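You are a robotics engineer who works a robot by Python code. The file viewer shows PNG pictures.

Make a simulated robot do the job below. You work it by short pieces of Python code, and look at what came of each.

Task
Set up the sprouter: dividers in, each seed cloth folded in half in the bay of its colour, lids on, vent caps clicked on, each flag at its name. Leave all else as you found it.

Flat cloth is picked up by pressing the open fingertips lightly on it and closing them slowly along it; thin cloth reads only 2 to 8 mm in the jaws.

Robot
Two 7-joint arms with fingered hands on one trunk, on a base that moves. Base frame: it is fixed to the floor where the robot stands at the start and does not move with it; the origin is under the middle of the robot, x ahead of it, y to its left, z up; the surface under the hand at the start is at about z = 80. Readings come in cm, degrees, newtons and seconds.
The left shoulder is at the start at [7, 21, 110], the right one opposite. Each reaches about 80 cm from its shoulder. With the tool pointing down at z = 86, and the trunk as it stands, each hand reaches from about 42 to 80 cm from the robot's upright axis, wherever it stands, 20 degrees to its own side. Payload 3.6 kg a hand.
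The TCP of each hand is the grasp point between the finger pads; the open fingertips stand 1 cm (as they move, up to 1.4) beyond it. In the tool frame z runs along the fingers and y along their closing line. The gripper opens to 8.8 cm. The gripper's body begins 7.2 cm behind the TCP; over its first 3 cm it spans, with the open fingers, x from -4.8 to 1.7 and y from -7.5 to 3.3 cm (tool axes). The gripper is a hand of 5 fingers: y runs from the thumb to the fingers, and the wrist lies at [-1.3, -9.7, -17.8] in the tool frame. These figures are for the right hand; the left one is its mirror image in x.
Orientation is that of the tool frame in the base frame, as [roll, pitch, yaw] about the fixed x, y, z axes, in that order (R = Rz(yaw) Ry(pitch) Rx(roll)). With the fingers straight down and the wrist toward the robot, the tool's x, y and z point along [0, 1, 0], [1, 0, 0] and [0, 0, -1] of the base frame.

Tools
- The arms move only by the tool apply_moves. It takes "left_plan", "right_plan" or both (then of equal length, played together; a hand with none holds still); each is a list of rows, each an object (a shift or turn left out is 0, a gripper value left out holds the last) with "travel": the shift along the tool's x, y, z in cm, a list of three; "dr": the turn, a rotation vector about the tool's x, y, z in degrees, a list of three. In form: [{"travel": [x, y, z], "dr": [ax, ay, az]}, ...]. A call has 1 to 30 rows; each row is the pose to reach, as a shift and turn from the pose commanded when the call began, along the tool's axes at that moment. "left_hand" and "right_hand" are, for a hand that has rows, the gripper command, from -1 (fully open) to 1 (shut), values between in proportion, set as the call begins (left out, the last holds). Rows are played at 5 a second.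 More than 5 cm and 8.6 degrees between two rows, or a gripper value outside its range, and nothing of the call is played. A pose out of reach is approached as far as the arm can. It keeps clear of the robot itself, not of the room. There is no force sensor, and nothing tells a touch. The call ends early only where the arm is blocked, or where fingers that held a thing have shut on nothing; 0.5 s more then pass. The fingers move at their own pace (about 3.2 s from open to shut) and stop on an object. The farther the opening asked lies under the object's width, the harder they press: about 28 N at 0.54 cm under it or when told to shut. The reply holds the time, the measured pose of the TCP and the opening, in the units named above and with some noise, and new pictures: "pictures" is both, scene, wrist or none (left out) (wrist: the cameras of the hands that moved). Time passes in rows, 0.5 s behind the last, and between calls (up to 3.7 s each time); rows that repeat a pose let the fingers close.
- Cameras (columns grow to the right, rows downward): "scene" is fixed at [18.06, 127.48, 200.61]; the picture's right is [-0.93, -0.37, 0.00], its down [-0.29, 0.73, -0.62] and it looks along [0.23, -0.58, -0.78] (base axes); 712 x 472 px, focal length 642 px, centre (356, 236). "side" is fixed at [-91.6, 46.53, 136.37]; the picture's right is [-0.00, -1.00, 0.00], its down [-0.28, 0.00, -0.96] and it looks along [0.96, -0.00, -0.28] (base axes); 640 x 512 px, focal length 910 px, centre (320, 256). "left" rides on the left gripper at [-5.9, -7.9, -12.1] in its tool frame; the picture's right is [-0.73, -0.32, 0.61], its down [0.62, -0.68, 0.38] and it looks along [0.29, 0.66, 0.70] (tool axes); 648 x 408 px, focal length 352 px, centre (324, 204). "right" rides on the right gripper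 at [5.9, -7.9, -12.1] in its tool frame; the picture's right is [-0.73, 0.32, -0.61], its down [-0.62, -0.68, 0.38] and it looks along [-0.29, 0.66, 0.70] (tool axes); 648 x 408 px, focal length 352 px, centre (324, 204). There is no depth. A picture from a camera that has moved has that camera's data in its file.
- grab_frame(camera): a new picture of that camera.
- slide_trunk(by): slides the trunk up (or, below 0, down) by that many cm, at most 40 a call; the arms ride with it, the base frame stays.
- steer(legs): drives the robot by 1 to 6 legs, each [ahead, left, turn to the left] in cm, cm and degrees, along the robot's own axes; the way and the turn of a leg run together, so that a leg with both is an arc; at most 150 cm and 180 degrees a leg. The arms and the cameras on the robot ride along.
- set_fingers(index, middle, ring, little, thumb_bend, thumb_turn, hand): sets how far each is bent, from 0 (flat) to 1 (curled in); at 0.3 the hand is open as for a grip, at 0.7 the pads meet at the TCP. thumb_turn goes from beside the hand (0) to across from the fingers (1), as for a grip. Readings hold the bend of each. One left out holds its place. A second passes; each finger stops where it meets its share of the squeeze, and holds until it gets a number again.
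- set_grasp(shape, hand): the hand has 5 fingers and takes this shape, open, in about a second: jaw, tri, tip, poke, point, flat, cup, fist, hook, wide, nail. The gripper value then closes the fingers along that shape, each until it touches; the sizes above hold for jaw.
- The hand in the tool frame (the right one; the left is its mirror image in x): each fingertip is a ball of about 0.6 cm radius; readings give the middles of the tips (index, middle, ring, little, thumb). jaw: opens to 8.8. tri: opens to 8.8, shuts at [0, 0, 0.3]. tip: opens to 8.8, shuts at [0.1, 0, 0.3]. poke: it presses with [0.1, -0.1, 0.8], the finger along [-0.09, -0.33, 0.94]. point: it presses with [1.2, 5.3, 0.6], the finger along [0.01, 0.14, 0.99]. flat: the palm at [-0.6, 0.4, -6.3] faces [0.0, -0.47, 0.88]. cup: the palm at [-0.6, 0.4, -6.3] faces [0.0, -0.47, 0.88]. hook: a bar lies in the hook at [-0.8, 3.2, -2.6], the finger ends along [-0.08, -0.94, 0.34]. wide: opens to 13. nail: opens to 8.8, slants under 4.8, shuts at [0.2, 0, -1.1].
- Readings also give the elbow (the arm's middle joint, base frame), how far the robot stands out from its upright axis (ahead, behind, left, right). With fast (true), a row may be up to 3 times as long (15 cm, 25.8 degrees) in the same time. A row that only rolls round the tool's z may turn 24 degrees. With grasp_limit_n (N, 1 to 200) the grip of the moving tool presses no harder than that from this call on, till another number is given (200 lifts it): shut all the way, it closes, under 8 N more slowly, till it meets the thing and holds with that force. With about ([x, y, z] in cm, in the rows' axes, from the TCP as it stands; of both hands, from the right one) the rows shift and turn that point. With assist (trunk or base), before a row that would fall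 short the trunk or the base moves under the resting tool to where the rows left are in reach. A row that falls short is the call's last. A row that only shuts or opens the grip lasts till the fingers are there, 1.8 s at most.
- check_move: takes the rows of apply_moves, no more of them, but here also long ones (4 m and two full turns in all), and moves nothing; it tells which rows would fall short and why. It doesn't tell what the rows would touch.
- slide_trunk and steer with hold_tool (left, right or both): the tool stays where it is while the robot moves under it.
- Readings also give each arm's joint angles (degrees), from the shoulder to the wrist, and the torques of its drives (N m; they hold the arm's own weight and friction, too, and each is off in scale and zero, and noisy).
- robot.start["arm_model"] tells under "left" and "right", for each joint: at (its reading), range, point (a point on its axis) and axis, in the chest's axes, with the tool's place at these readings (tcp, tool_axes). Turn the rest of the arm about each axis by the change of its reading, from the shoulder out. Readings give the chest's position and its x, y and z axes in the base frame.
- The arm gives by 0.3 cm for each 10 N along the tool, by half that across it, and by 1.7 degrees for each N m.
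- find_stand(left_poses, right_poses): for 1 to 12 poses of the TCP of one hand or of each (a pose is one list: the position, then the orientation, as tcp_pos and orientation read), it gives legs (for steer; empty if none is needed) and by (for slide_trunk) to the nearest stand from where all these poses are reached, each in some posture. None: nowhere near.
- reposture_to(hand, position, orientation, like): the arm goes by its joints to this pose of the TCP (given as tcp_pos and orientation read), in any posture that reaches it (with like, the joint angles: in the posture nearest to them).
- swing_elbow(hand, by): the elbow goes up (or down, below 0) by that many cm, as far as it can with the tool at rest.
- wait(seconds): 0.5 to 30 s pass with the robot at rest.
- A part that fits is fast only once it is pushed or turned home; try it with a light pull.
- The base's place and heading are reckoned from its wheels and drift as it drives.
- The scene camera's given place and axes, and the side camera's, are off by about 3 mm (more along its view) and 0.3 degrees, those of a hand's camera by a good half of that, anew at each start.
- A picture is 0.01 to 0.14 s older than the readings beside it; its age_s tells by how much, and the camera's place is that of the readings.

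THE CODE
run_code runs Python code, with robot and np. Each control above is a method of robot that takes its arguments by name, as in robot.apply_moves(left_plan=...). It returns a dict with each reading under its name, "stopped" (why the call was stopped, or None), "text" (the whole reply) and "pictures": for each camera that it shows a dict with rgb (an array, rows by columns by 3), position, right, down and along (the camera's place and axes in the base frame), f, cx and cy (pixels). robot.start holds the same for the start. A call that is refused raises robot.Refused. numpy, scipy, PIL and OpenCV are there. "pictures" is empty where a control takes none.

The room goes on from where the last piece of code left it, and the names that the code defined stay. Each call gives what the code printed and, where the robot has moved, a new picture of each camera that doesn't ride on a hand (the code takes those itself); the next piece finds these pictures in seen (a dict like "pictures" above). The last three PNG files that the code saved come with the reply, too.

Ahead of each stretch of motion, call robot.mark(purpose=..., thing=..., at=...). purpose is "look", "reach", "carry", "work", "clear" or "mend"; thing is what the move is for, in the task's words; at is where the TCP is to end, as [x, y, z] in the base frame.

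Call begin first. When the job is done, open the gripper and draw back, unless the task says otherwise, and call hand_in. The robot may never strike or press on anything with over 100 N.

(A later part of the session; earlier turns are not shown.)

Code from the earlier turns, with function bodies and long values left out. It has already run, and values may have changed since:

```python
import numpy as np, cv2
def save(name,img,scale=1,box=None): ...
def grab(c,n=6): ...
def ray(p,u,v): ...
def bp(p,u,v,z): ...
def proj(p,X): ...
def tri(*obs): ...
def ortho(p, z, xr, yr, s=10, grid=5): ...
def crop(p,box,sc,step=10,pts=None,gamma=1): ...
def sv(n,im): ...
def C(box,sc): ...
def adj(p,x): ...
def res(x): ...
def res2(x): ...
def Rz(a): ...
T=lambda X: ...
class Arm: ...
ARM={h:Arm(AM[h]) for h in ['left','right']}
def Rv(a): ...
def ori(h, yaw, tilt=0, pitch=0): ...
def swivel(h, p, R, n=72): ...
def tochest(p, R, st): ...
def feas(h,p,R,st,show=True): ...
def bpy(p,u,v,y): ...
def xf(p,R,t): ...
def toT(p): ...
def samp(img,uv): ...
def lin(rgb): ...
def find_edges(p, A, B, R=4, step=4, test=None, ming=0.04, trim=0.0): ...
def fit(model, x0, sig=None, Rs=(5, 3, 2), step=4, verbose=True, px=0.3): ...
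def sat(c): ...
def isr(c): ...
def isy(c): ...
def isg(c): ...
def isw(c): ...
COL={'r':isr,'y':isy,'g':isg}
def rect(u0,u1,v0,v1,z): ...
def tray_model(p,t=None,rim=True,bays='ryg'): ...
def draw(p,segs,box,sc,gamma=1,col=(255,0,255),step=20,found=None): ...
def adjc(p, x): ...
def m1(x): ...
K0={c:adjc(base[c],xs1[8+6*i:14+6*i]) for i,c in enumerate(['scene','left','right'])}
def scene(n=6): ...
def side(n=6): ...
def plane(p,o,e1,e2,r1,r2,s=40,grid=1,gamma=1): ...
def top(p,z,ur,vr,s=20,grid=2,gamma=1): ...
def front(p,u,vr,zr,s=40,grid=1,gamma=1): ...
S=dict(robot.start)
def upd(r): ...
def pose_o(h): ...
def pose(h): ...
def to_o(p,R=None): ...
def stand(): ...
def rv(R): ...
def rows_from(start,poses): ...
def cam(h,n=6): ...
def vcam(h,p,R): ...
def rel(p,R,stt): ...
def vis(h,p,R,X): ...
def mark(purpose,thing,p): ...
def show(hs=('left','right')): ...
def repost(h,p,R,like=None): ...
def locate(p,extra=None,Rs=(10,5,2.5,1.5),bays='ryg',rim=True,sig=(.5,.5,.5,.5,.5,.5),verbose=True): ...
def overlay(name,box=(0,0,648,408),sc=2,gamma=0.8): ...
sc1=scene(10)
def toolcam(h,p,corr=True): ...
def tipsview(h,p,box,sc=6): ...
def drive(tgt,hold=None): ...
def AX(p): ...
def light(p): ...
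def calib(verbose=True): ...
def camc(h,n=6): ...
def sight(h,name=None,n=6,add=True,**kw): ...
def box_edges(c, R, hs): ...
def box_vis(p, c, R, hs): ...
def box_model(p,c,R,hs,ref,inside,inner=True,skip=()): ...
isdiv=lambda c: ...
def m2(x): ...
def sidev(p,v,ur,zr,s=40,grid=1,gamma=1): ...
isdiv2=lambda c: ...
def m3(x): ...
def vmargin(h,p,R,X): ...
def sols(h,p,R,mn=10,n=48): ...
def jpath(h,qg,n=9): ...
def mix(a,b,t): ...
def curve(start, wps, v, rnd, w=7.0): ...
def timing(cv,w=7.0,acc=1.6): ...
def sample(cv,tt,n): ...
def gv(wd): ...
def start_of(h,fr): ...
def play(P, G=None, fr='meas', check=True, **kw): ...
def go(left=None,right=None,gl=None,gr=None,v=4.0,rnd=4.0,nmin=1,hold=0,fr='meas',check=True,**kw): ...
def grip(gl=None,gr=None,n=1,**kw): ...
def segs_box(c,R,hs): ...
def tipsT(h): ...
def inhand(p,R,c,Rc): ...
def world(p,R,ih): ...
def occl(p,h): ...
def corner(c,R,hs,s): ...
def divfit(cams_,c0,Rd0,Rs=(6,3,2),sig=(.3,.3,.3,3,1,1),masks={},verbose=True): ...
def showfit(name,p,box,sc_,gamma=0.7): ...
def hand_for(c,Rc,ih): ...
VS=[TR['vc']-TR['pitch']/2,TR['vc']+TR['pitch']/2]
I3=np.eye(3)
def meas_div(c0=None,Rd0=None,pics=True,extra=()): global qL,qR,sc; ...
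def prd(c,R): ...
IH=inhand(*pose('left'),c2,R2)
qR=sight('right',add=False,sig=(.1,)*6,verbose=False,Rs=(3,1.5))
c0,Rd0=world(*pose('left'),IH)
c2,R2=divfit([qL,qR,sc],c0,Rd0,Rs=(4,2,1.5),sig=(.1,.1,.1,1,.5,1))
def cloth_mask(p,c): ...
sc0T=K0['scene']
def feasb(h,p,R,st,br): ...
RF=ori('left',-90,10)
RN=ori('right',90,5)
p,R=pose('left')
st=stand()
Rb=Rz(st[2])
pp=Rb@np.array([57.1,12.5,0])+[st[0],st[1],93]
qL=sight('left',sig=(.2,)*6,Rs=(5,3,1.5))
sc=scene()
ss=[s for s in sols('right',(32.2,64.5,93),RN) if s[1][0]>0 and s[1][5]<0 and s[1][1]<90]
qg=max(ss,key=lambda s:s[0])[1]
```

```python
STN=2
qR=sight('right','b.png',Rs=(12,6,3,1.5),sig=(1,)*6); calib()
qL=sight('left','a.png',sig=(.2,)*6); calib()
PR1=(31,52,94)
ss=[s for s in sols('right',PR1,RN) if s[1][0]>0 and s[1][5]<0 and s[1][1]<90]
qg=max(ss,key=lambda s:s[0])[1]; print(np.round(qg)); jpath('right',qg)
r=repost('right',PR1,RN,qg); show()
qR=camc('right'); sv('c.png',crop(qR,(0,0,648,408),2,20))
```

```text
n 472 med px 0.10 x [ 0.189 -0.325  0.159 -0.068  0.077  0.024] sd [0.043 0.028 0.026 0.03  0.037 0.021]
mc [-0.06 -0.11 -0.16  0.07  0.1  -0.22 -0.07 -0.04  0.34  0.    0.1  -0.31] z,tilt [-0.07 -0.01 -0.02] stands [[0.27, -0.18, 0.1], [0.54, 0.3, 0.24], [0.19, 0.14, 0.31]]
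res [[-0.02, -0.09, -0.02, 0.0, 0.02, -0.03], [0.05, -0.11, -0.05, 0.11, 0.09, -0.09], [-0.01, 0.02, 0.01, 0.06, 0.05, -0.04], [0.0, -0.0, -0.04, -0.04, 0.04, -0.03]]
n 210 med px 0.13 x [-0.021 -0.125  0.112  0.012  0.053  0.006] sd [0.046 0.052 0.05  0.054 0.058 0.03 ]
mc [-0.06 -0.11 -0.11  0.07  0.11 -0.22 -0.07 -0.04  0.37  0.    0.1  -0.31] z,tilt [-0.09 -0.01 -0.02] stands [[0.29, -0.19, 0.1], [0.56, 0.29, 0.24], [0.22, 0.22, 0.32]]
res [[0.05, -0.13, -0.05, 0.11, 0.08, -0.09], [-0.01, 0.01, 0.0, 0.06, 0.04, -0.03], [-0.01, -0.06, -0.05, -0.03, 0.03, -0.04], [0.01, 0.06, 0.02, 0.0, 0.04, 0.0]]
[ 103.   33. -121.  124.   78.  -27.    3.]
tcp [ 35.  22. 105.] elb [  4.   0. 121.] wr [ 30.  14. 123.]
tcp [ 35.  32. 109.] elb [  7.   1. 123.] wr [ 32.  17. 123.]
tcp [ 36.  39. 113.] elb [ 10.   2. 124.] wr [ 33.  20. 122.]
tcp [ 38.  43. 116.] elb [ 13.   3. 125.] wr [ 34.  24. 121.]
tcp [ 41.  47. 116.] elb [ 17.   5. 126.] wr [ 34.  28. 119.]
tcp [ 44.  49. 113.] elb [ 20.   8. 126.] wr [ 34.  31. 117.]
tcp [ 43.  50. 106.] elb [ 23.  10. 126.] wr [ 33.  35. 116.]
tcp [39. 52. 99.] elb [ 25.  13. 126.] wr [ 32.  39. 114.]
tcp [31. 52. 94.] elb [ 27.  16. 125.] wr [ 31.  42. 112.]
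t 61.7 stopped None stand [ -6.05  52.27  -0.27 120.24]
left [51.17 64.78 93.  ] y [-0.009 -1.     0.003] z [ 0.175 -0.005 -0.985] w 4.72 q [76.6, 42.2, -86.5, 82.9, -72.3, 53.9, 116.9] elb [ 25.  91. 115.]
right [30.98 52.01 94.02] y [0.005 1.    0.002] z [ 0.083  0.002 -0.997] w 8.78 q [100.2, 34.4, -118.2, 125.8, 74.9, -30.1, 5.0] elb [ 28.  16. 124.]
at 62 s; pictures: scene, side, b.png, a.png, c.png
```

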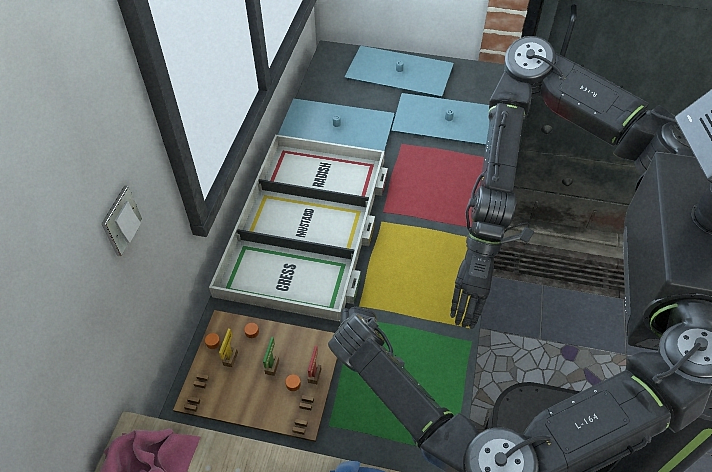

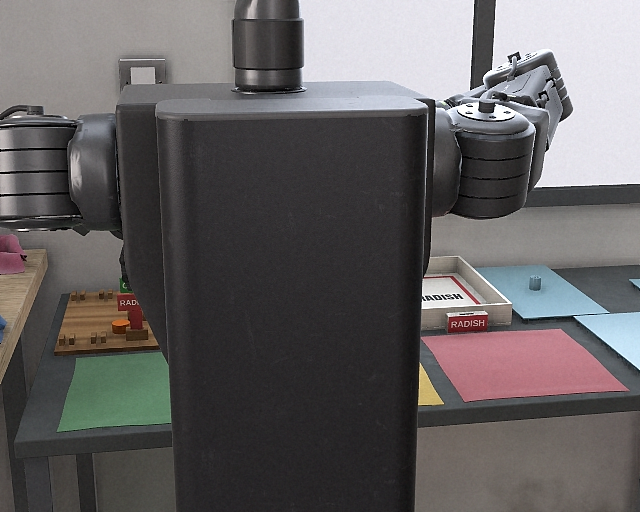

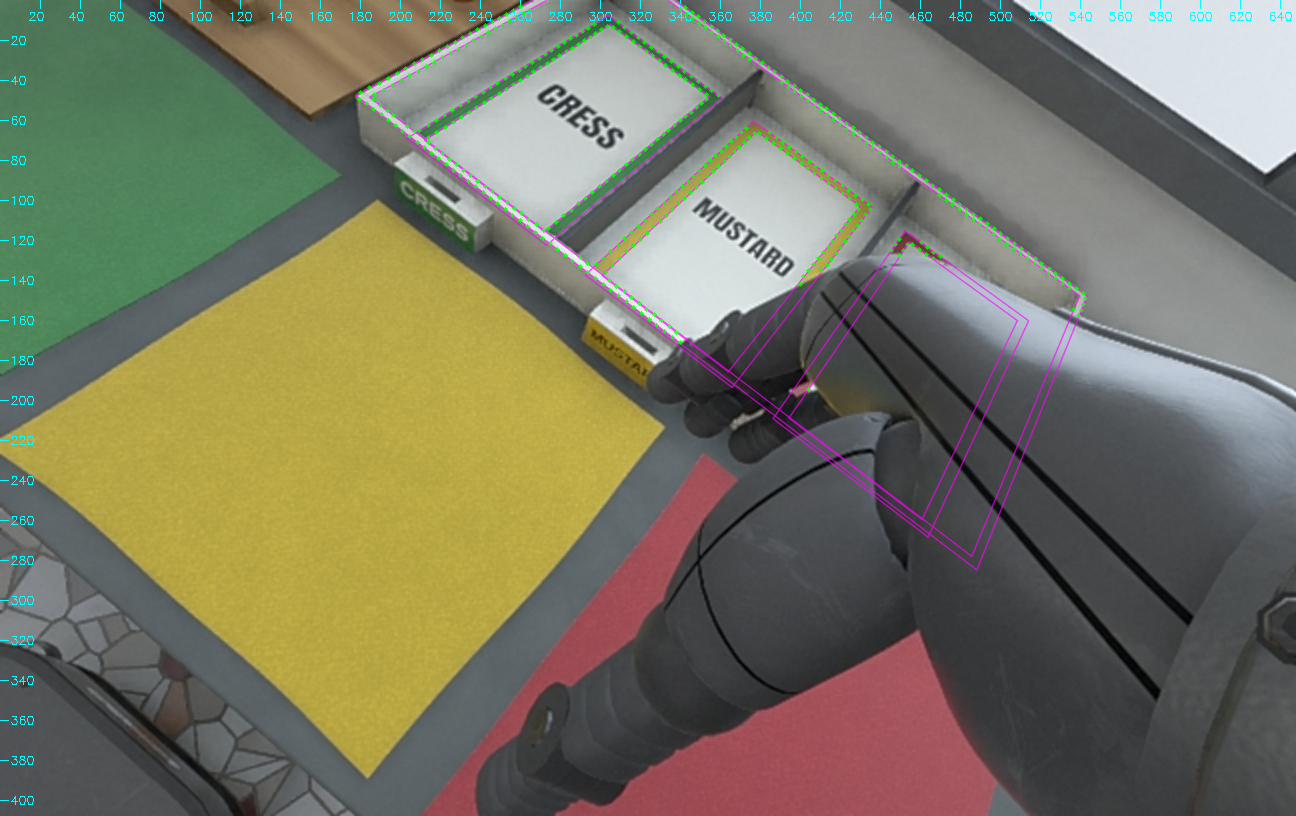

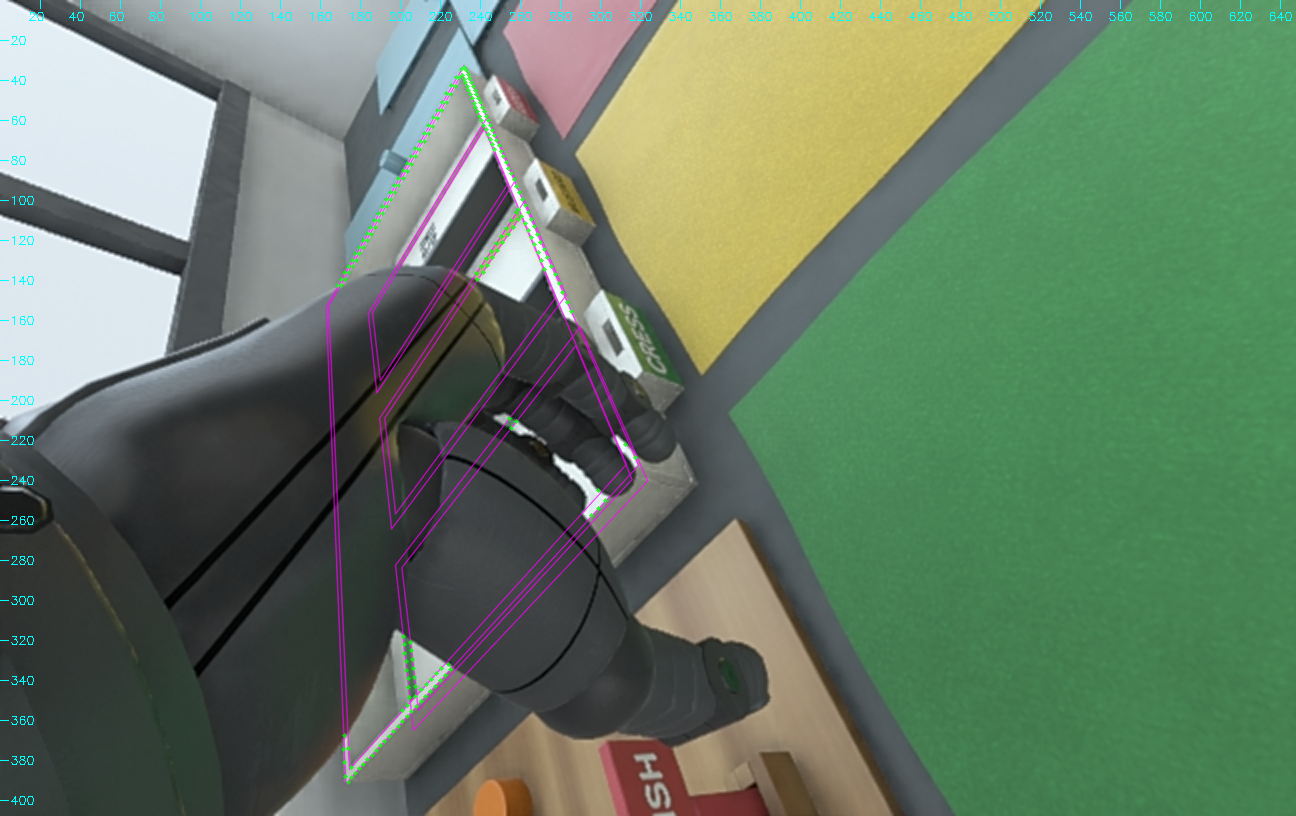

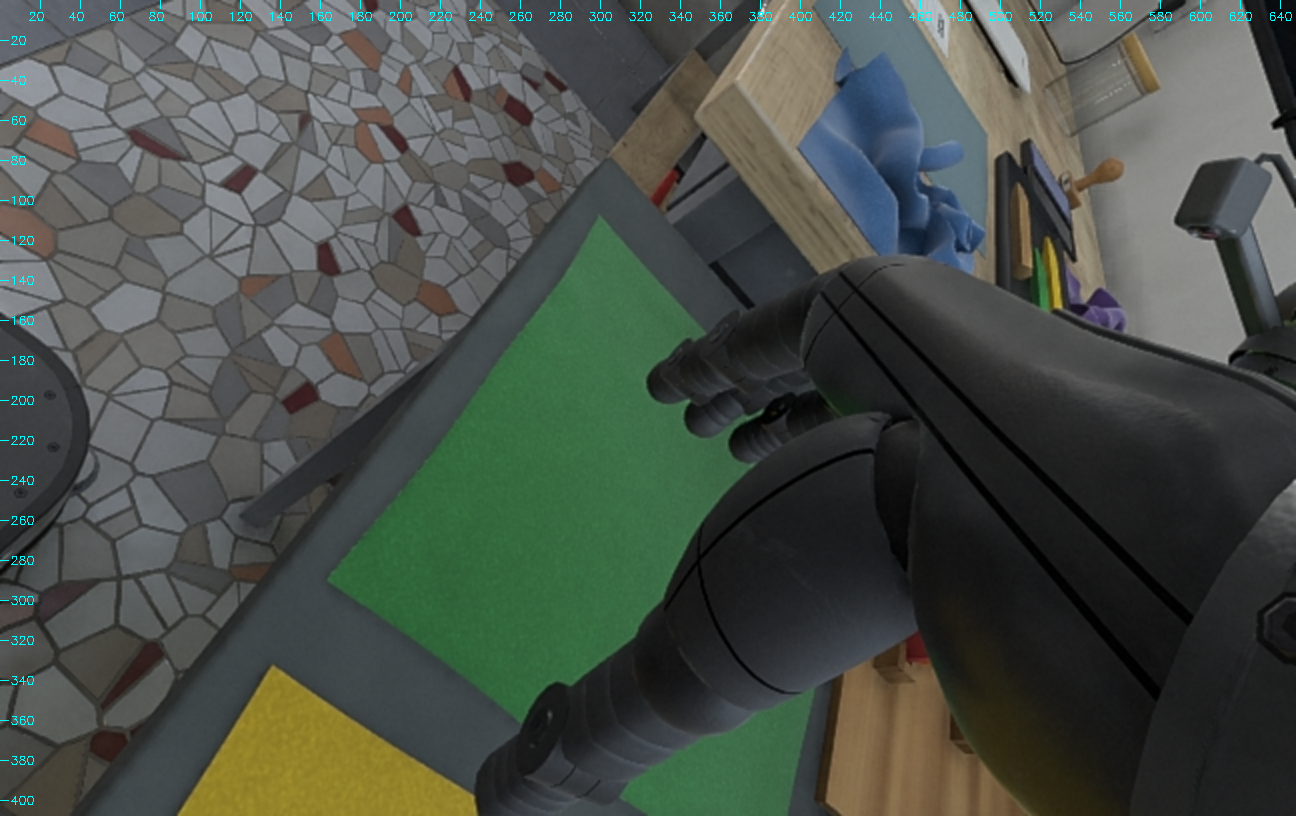

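```python
def cloth_edges(p,c,vc,us,z=80.25):
    out=[]
    for u in us:
        e=[]
        for sg in(1,-1):
            A,B=np.array([u-1,vc+sg*12.45,z]),np.array([u+1,vc+sg*12.45,z])
            ts,U,nr=find_edges(p,A,B,4,1.0,lambda l,r:COL[c](l)!=COL[c](r))
            e.append(np.median([bp(p,*q,z)[1] for q in U]) if len(U) else np.nan)
        out.append((u,round(e[0],2),round(e[1],2),round((e[0]+e[1])/2,2)))
    f=[]
    for u in(29.5,54.4):
        ts,U,nr=find_edges(p,np.array([u,vc-3,z]),np.array([u,vc+3,z]),4,1.0,lambda l,r:COL[c](l)!=COL[c](r))
        f.append(round(np.median([bp(p,*q,z)[0] for q in U]),2) if len(U) else np.nan)
    return np.array(out).tolist(),np.array(f).tolist()
scn=scene()
print('g',cloth_edges(sc1,'g',64.55,(32,42,51))); print('y',cloth_edges(sc1,'y',36.8,(32,42,51))); print('r',cloth_edges(scn,'r',8.9,(32,42,51)))
qR=camc('right'); print('g right cam',cloth_edges(qR,'g',64.55,(32,36)))
mark('reach','green seed cloth',(51.1,64.4,81.1))
go(left=[((51.1,64.42,86),RF),((51.1,64.42,82.0),RF,1.5)],right=[((32.4,64.72,87),RN),((32.4,64.72,82.0),RN,1.5)],gr=gv(4.8),v=3,nmin=9)
show(); print(np.round(tipsT('left'),2),np.round(tipsT('right'),2)); print(S['left_joint torques'],S['right_joint torques'])
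qR=camc('right'); qL=camc('left')
sv('a.png',crop(qL,(0,0,648,408),2,20)); sv('b.png',crop(qR,(0,0,648,408),2,20))
```

```text
g ([[32.0, 77.15, 52.4, 64.78], [42.0, 77.0, 51.92, 64.46], [51.0, 76.77, 52.06, 64.42]], [29.58, 54.68])
y ([[32.0, 49.29, 24.49, 36.89], [42.0, 49.14, 24.01, 36.57], [51.0, 48.94, 24.16, 36.55]], [29.56, 54.66])
r ([[32.0, 21.24, -3.35, 8.95], [42.0, 21.21, -3.87, 8.67], [51.0, 20.93, -3.74, 8.6]], [nan, 54.62])
g right cam ([[32.0, 77.21, nan, nan], [36.0, 77.14, 52.34, 64.74]], [29.47, 54.38])
t 64.8 stopped None stand [ -6.05  52.27  -0.27 120.18]
left [51.06 64.28 81.97] y [-0.    -1.     0.003] z [ 0.173 -0.003 -0.985] w 4.72 q [65.5, 36.3, -87.5, 72.0, -72.7, 46.0, 106.9] elb [ 25.  89. 109.]
right [32.37 64.73 81.96] y [-0.006  1.     0.   ] z [ 0.09   0.001 -0.996] w 4.72 q [79.9, 8.1, -116.9, 97.2, 59.7, -27.8, 14.0] elb [ 31.  29. 113.]
[[50.66 61.25 81.7 ]
 [51.97 61.29 81.86]
 [53.44 61.3  82.43]
 [54.41 61.   83.69]
 [51.1  67.35 81.67]] [[31.89 67.77 81.53]
 [33.22 67.74 81.79]
 [34.63 67.82 82.16]
 [35.89 67.94 83.25]
 [32.44 61.7  81.66]]
[14.25, 1.05, 5.42, 0.96, 0.41, -0.16, -0.04] [12.35, -0.24, 5.43, 0.71, 0.04, 0.4, 0.01]
at 65 s; pictures: scene, side, a.png, b.png
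```

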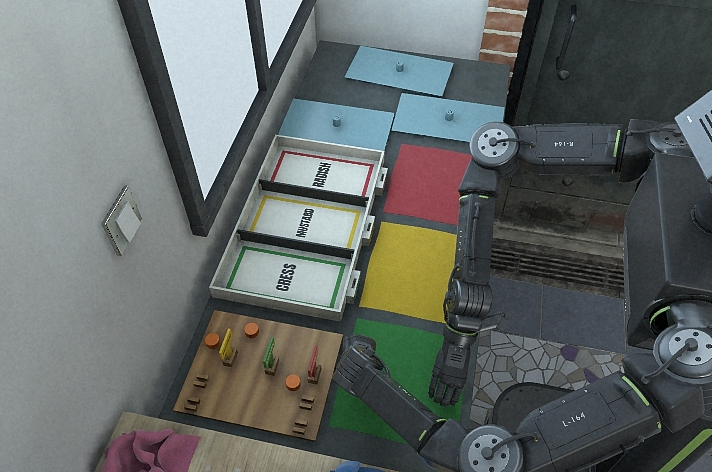

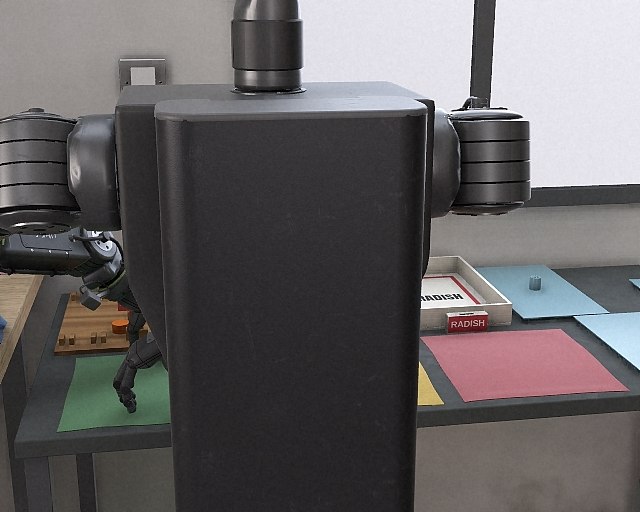

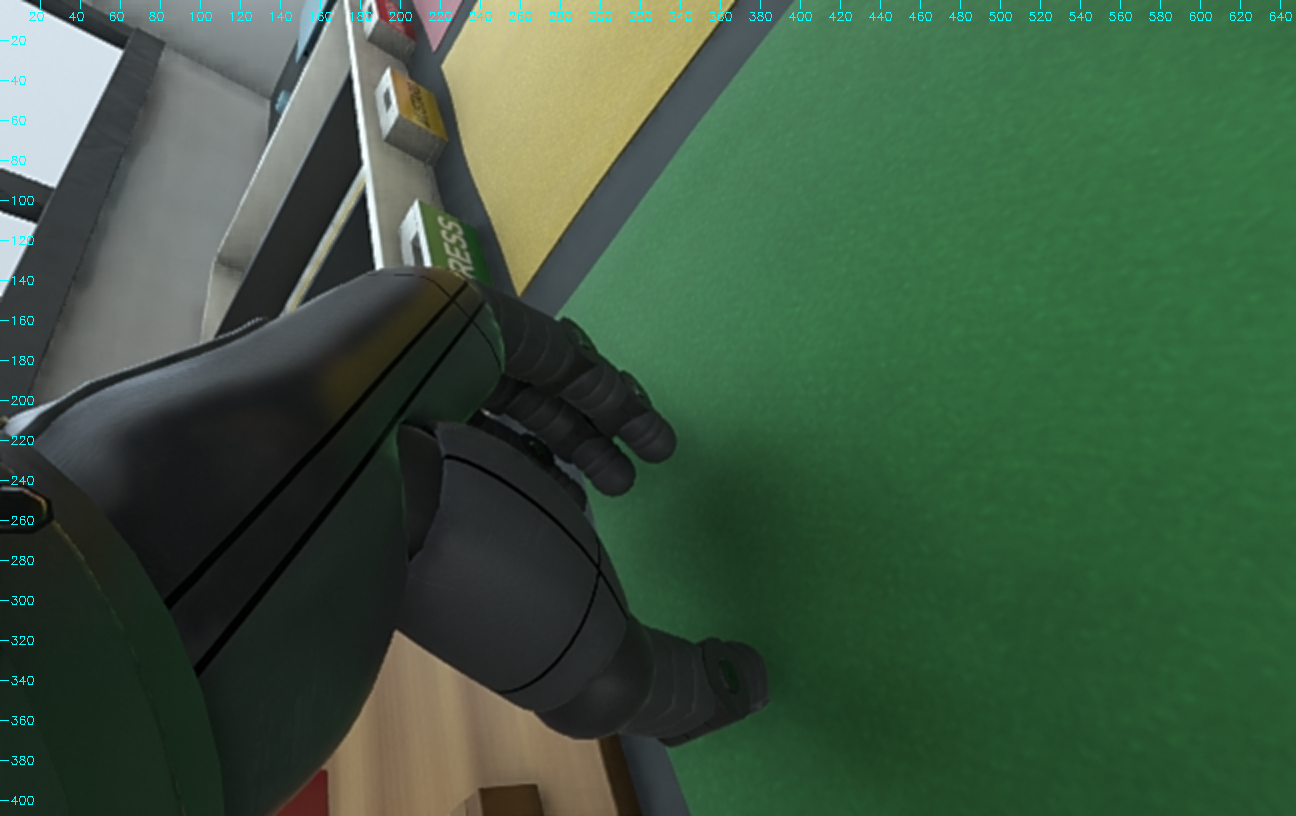

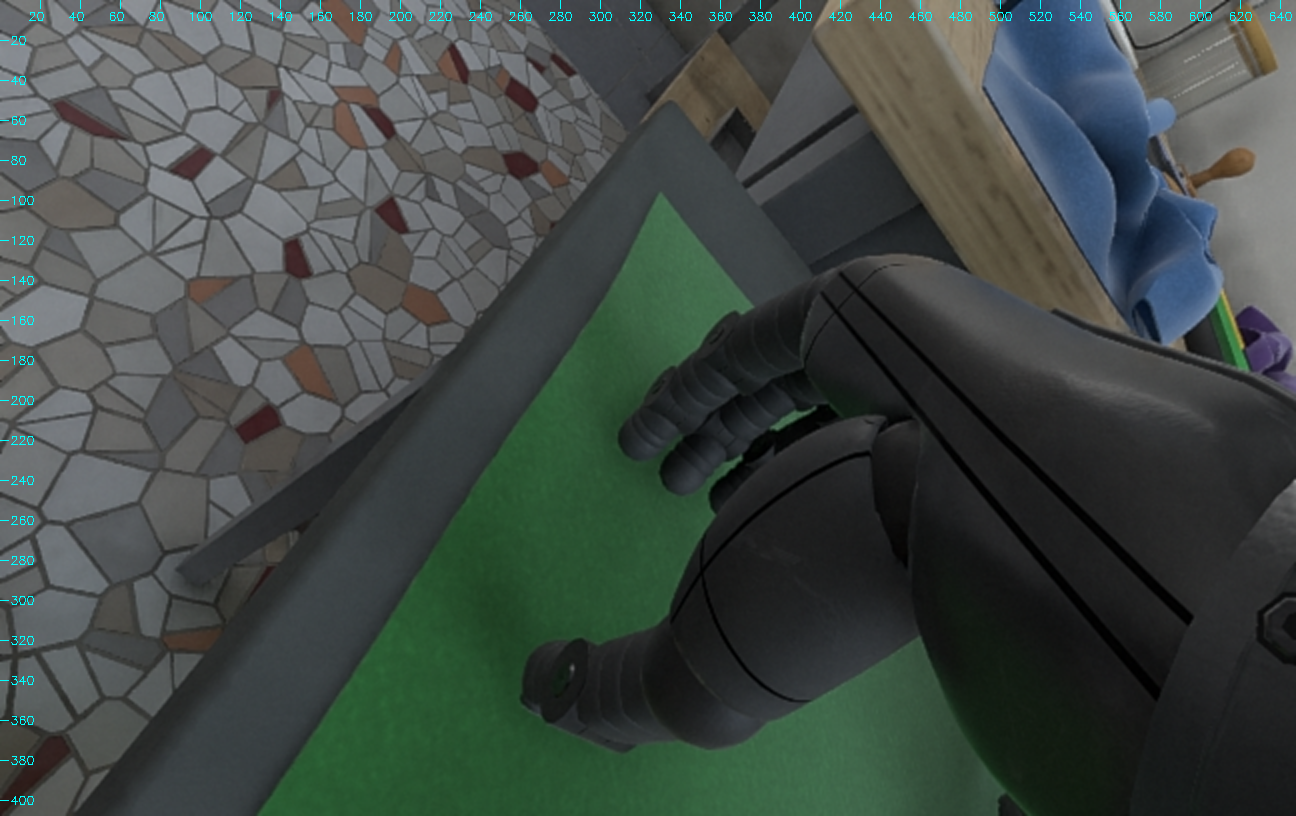

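```python
def force(h,tau0):
    st=stand(); q=np.array(S[h+'_joint angles']); p,R,J,_=ARM[h].jac(q)
    d=np.array(S[h+'_joint torques'])-tau0
    Jv=J[:3]/100; w=np.array([1,1,1,1.5,3,3,3]); F=np.linalg.lstsq((Jv.T*w[:,None]),-d*w,rcond=None)[0]
    return np.round(Rz(st[2])@F,1),np.round(d,2)
TAU={h:np.array(S[h+'_joint torques']) for h in ARM}
go(left=[((51.1,64.42,81.1),RF)],right=[((32.4,64.72,81.15),RN)],v=0.35)
show(); print(np.round(tipsT('left'),2),np.round(tipsT('right'),2))
for h in ARM: print(h,force(h,TAU[h]))
```

```text
t 66.0 stopped None stand [ -6.05  52.27  -0.27 120.18]
left [51.1  64.41 81.26] y [-0.001 -1.    -0.002] z [ 0.179  0.002 -0.984] w 4.72 q [64.8, 35.8, -87.5, 70.9, -72.7, 45.6, 105.9] elb [ 25.  88. 109.]
right [32.42 64.74 81.24] y [ 0.003  1.    -0.002] z [ 0.09  -0.002 -0.996] w 4.72 q [78.7, 7.8, -117.0, 96.1, 59.0, -27.6, 14.2] elb [ 31.  29. 113.]
[[50.7  61.38 80.97]
 [52.01 61.42 81.14]
 [53.48 61.43 81.72]
 [54.44 61.11 82.98]
 [51.15 67.48 80.98]] [[31.97 67.78 80.81]
 [33.3  67.74 81.07]
 [34.71 67.82 81.44]
 [35.97 67.92 82.53]
 [32.46 61.71 80.94]]
left (array([-0.5, -0.4,  3.9]), array([-1.75,  0.72, -1.37, -0.31, -0.43,  0.06, -0.05]))
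right (array([-0.2, -2.6,  3.1]), array([-0.91, -0.9 , -0.17, -0.15,  0.03,  0.1 , -0.05]))
at 66 s; pictures: scene, side
```

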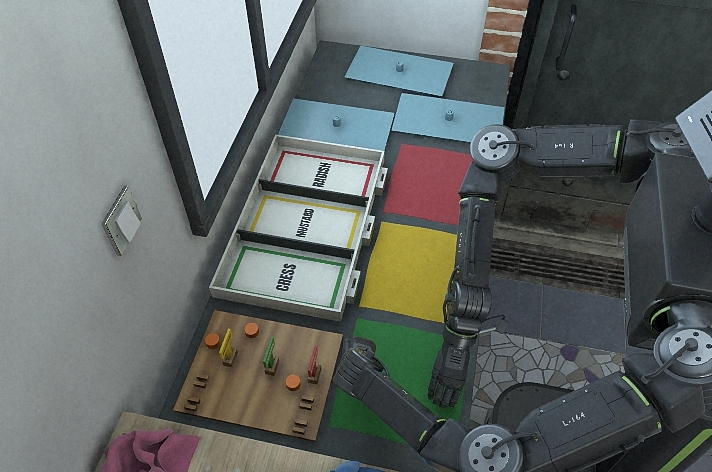

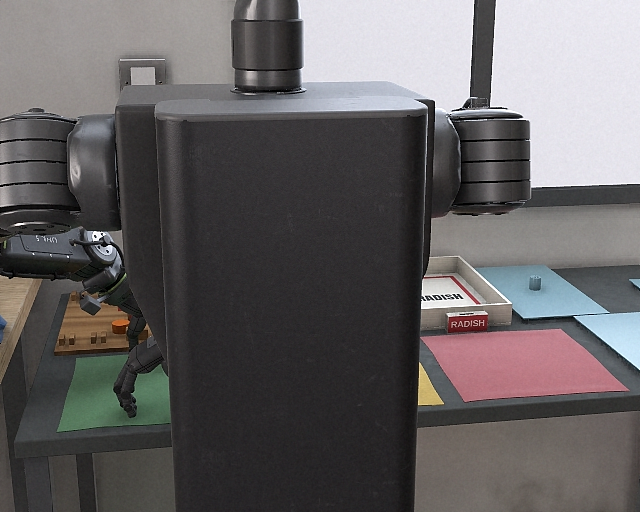

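```python
RN=ori('right',90,5,1.2)
go(left=[((51.1,64.42,81.0),RF)],right=[((32.4,64.72,81.02),RN)],gl=1.0,gr=1.0,v=0.3,hold=9,fr='cmd')
show(); print(np.round(tipsT('left'),2),np.round(tipsT('right'),2))
for h in ARM: print(h,force(h,TAU[h]))
qR=camc('right'); qL=camc('left'); sc=scene()
sv('a.png',crop(qL,(0,0,648,408),2,20,gamma=0.8)); sv('b.png',crop(qR,(0,0,648,408),2,20,gamma=0.7)); sv('c.png',crop(sc,(310,290,500,472),6))
```

```text
t 68.7 stopped None stand [ -6.05  52.27  -0.27 120.17]
left [51.14 64.31 81.24] y [-0.001 -1.    -0.002] z [ 0.179  0.002 -0.984] w 0.11 q [64.8, 35.7, -87.5, 70.8, -72.7, 45.6, 105.9] elb [ 25.  88. 109.]
right [32.44 64.71 81.06] y [0.003 1.    0.016] z [ 0.085  0.016 -0.996] w 0.22 q [78.2, 8.3, -117.0, 95.9, 58.8, -26.5, 13.8] elb [ 31.  29. 113.]
[[50.73 62.1  80.9 ]
 [52.01 64.87 81.28]
 [53.43 63.69 81.64]
 [54.46 63.67 82.9 ]
 [50.81 62.82 81.7 ]] [[32.22 66.03 80.86]
 [33.34 64.14 81.3 ]
 [34.76 65.03 81.25]
 [35.98 65.18 82.39]
 [32.3  65.58 81.47]]
left (array([-0.4, -1.3,  3.7]), array([-1.78,  1.18, -1.37, -0.63, -0.49,  0.14, -0.03]))
right (array([0.9, 0.4, 0.7]), array([-0.64,  0.04, -0.49,  0.43, -0.02, -0.07, -0.01]))
at 69 s; pictures: scene, side, a.png, b.png, c.png
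```

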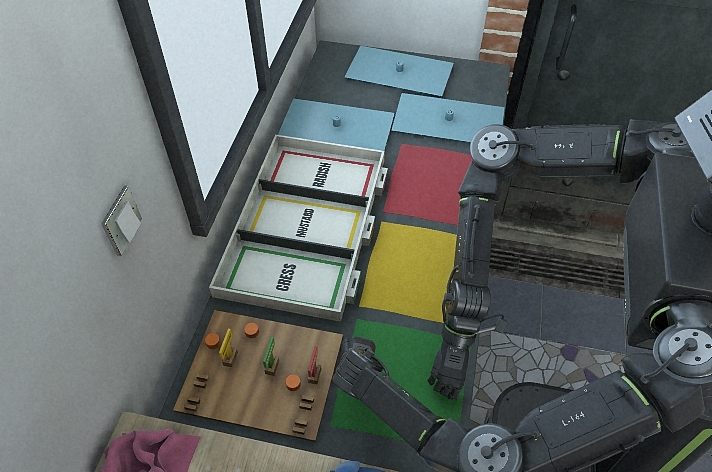

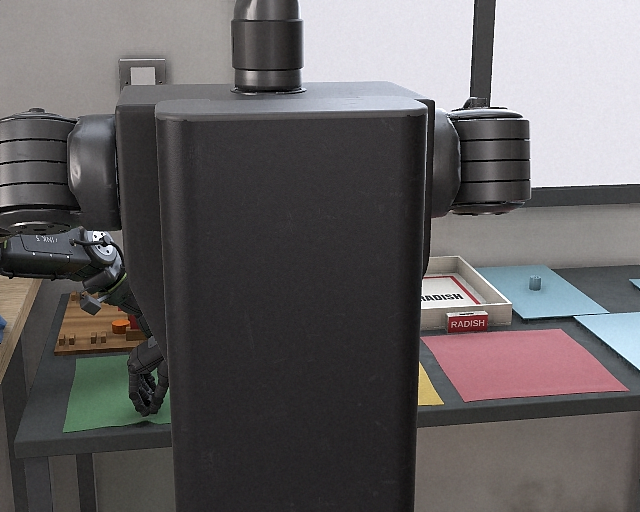

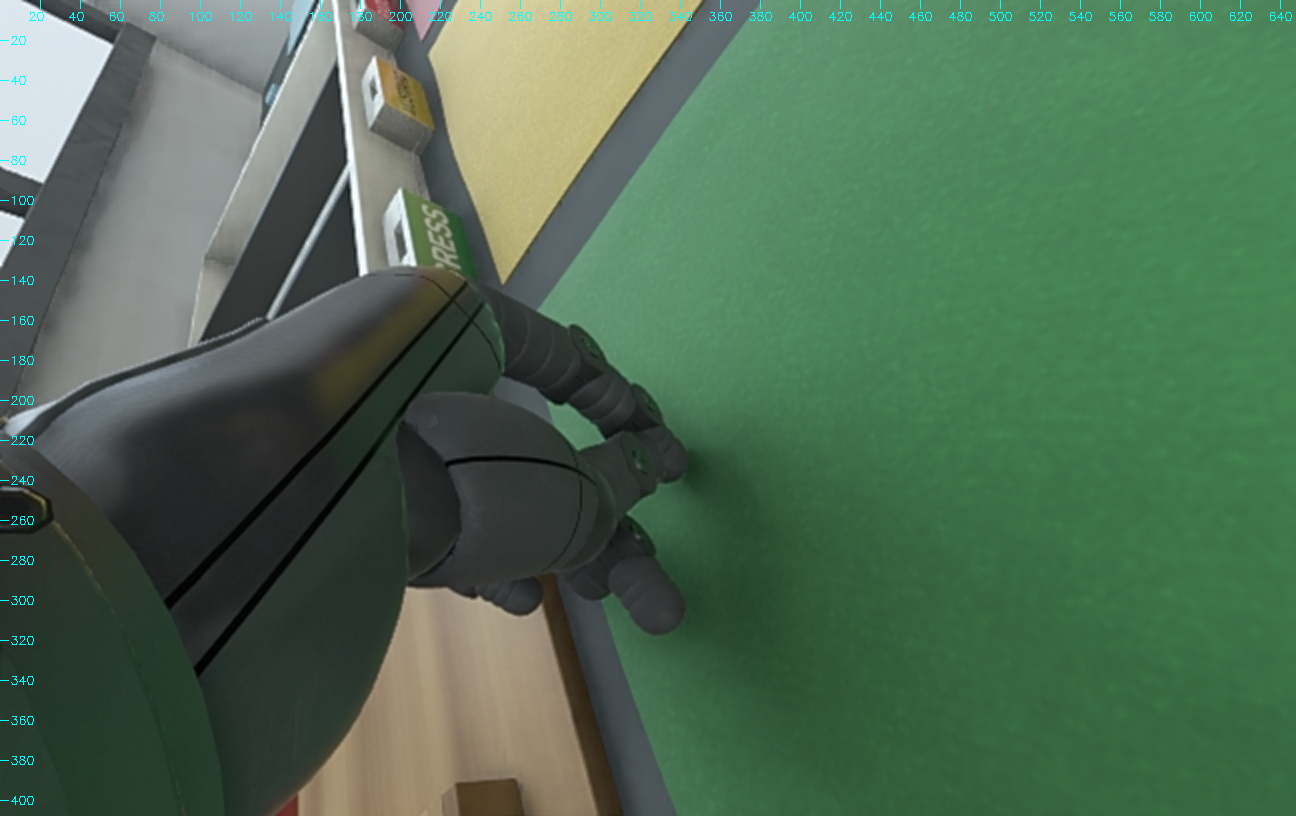

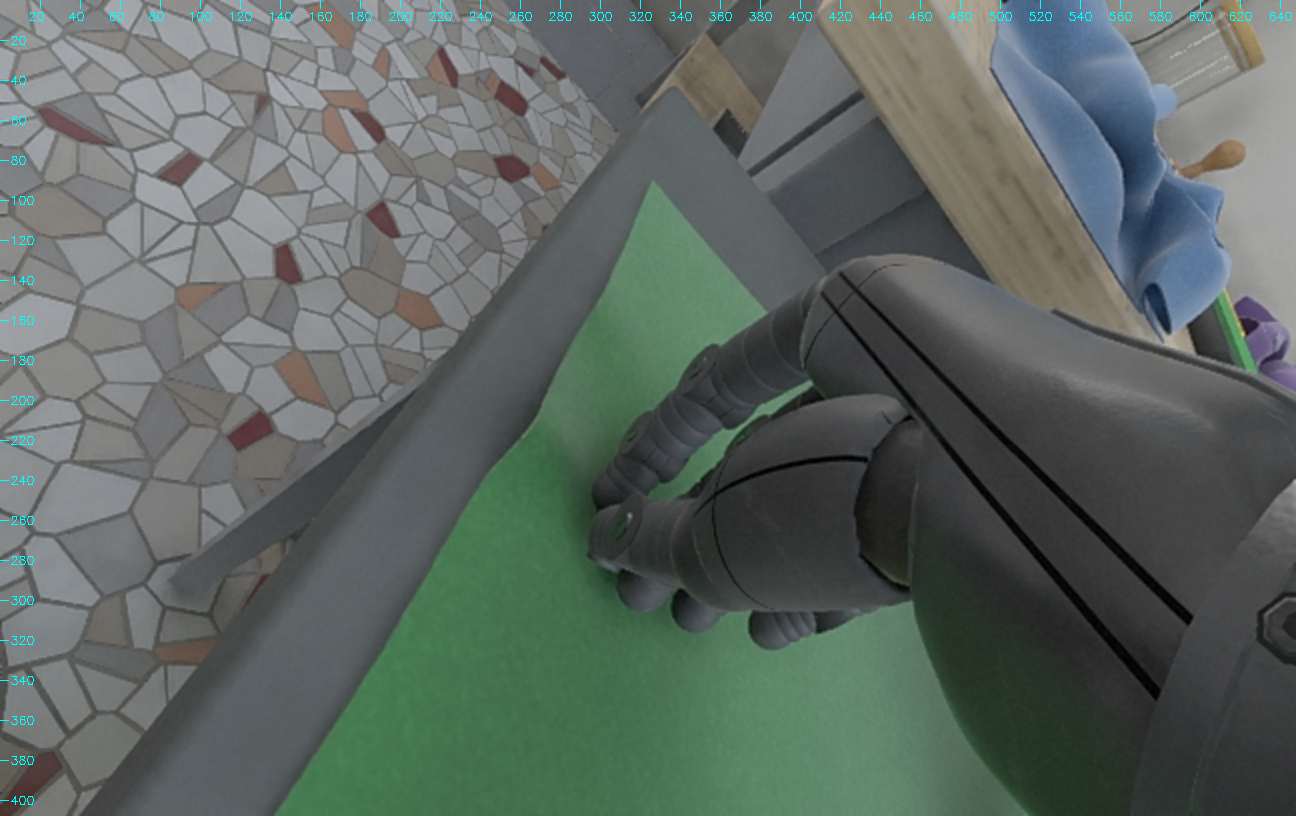

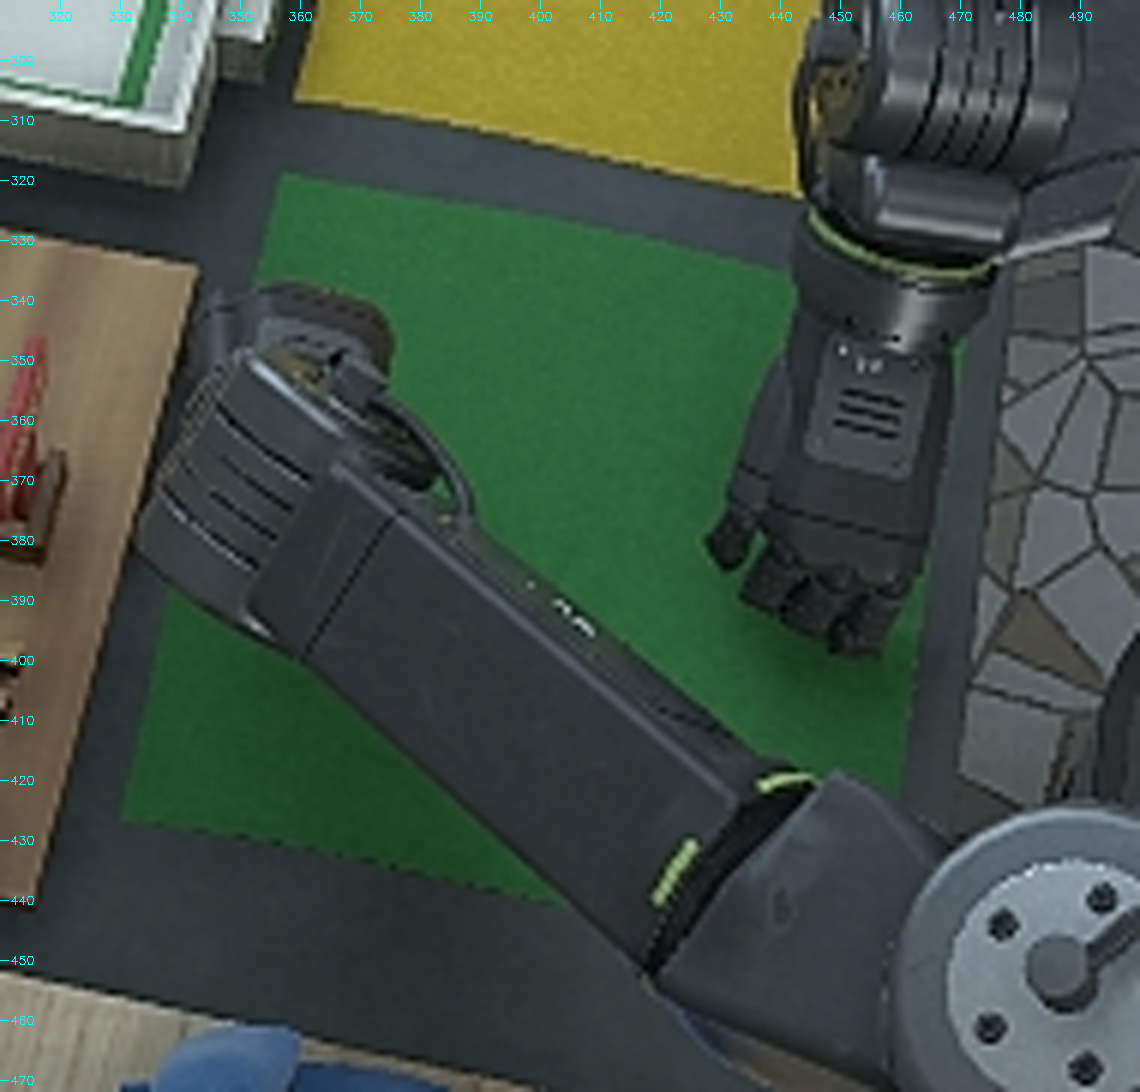

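```python
mark('mend','green seed cloth',(51.1,64.4,80.9))
RF=ori('left',-90,3,2); RN=ori('right',90,1,2)
go(left=[((51.2,64.42,81.9),RF)],right=[((32.4,64.6,81.8),RN)],gl=gv(6),gr=gv(6),v=0.5,hold=7)
TAU={h:np.array(S[h+'_joint torques']) for h in ARM}
print(np.round(tipsT('left'),2),np.round(tipsT('right'),2))
go(left=[((51.2,64.42,80.85),RF)],right=[((32.4,64.6,80.7),RN)],v=0.35)
show(); print(np.round(tipsT('left'),2),np.round(tipsT('right'),2))
for h in ARM: print(h,force(h,TAU[h]))
qR=camc('right'); qL=camc('left')
sv('a.png',crop(qL,(160,100,520,408),3,20,gamma=0.7)); sv('b.png',crop(qR,(128,100,488,408),3,20,gamma=0.6))
```

```text
[[50.76 60.94 81.38]
 [52.23 60.97 81.42]
 [53.62 60.92 81.87]
 [54.61 61.03 83.1 ]
 [51.23 68.1  81.35]] [[31.92 68.19 81.67]
 [33.35 68.2  81.55]
 [34.69 68.32 82.02]
 [36.04 68.27 83.06]
 [32.51 60.92 81.41]]
t 72.8 stopped None stand [ -6.05  52.28  -0.27 120.3 ]
left [51.1  64.3  81.21] y [-0.005 -1.     0.031] z [ 0.054 -0.031 -0.998] w 6.05 q [64.3, 31.4, -85.1, 60.9, -66.0, 54.4, 101.5] elb [ 26.  86. 109.]
right [32.34 64.6  81.15] y [-0.003  1.     0.03 ] z [ 0.021  0.03  -0.999] w 5.9 q [77.9, 8.7, -116.6, 93.6, 70.7, -24.4, 3.6] elb [ 31.  29. 113.]
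[[50.59 60.68 80.93]
 [52.06 60.7  80.97]
 [53.45 60.64 81.43]
 [54.43 60.75 82.66]
 [51.15 68.14 80.89]] [[31.85 68.19 81.01]
 [33.28 68.2  80.9 ]
 [34.62 68.33 81.37]
 [35.96 68.28 82.42]
 [32.35 60.92 80.82]]
left (array([ 0.1, -0.1,  6.8]), array([-3.51,  0.91, -2.53, -0.45, -0.48,  0.03, -0.06]))
right (array([-1.4, -2.9, 13.4]), array([-3.51,  0.35, -4.18, -1.65, -0.02, -0.81, -0.16]))
at 73 s; pictures: scene, side, a.png, b.png
```

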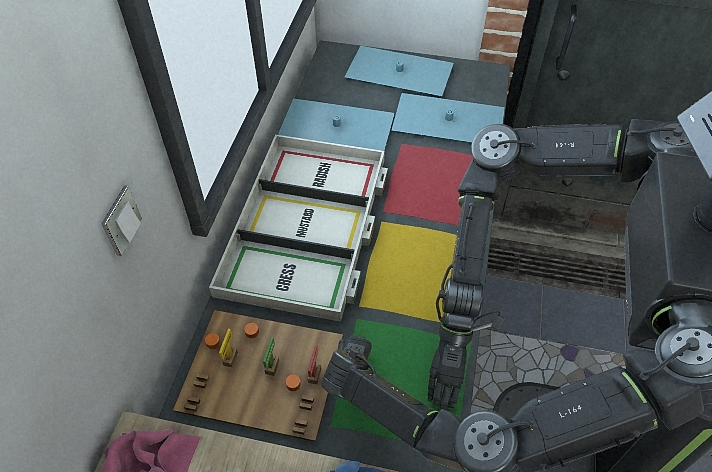

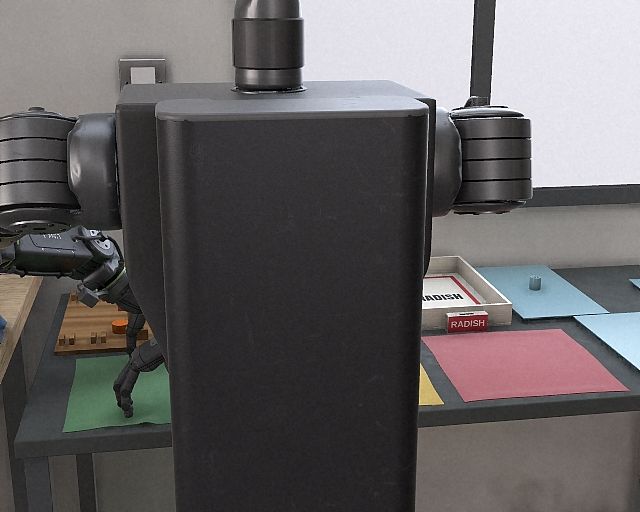

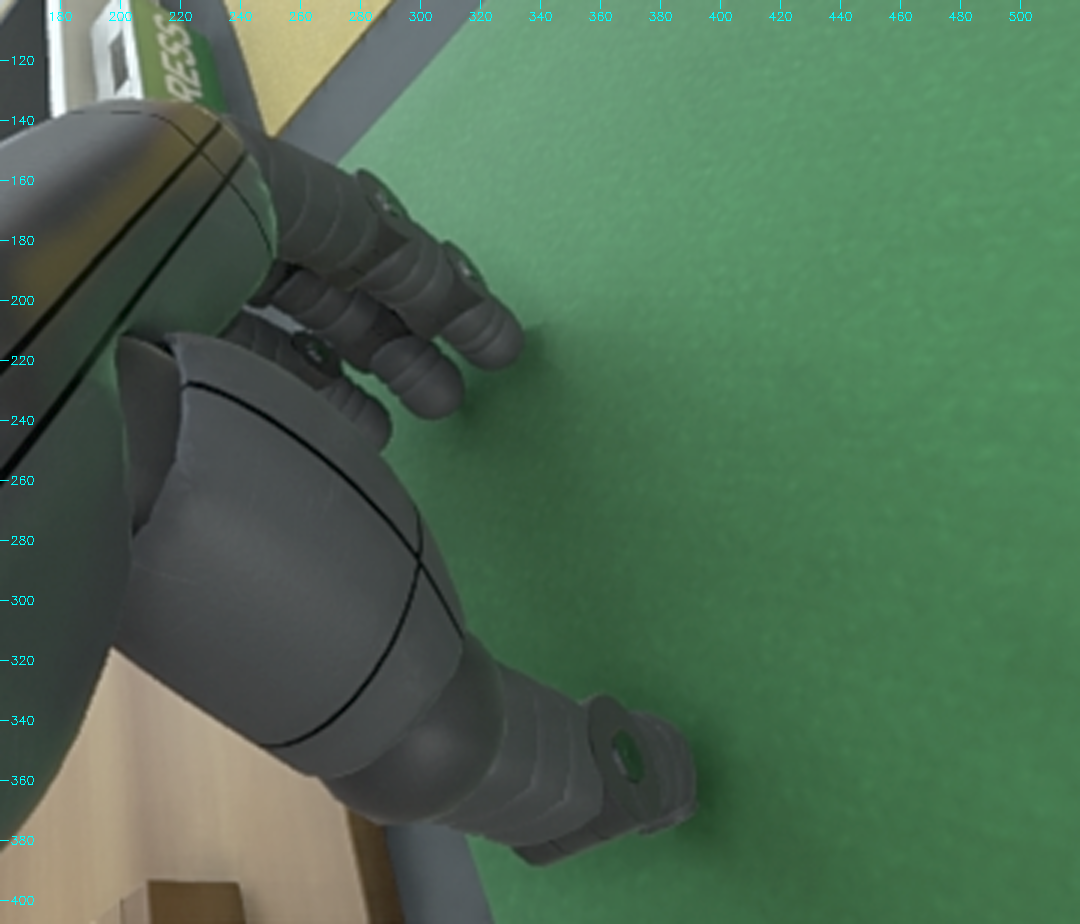

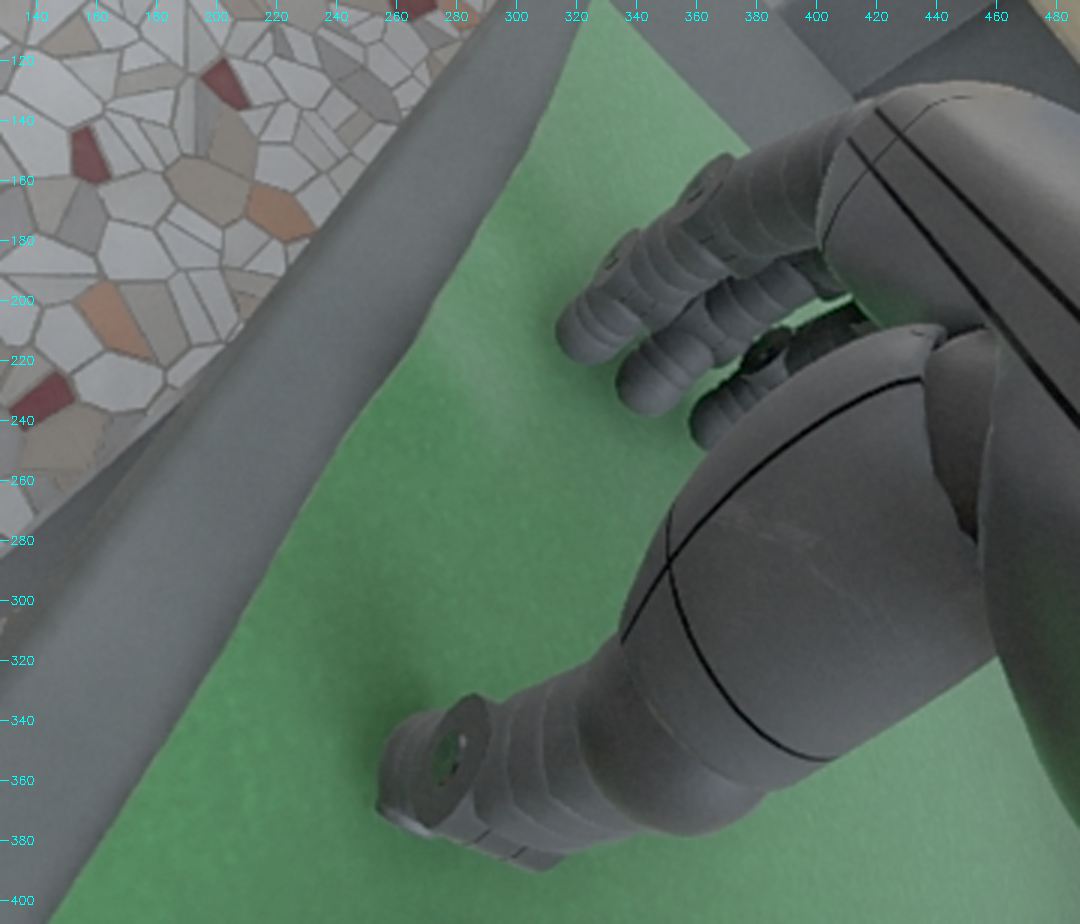

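```python
def look2(boxL=(160,60,560,408),boxR=(88,60,488,408),s=3):
    global qR,qL
    qR=camc('right'); qL=camc('left')
    sv('a.png',crop(qL,boxL,s,20,gamma=0.7)); sv('b.png',crop(qR,boxR,s,20,gamma=0.6))
grip(gl=gv(4),gr=gv(4),n=2)
show(); print(np.round(tipsT('left'),2),np.round(tipsT('right'),2))
for h in ARM: print(h,force(h,TAU[h]))
look2()
```

```text
STOPPED stopped in row 2 (left hand): the held thing left the tool; the commanded pose is now the measured one
t 74.8 stopped stopped in row 2 (left hand): the held thing left the tool; the commanded pose is now the measured one stand [ -6.05  52.27  -0.27 120.28]
left [51.1  64.13 81.26] y [-0.005 -0.999  0.036] z [ 0.052 -0.037 -0.998] w 4.21 q [64.3, 31.5, -85.1, 61.3, -66.0, 54.2, 101.7] elb [ 26.  86. 109.]
right [32.36 64.71 81.09] y [-0.005  0.999  0.032] z [ 0.019  0.032 -0.999] w 4.07 q [77.8, 8.6, -116.6, 93.4, 70.8, -24.3, 3.5] elb [ 31.  29. 112.]
[[50.62 61.12 81.  ]
 [52.01 61.51 81.01]
 [53.36 61.54 81.45]
 [54.65 61.34 82.5 ]
 [51.17 66.78 81.02]] [[31.88 67.95 80.88]
 [33.42 67.69 80.79]
 [34.72 67.27 81.11]
 [35.93 67.47 82.21]
 [32.39 62.75 80.96]]
left (array([-0.1, -4.7,  5.8]), array([-2.79,  3.58, -2.87, -1.78, -1.18,  0.21, -0.07]))
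right (array([-1.6,  1.7,  8.8]), array([-1.84,  1.62, -3.86, -1.83,  0.02, -1.18, -0.24]))
at 76 s; pictures: scene, side, a.png, b.png
```

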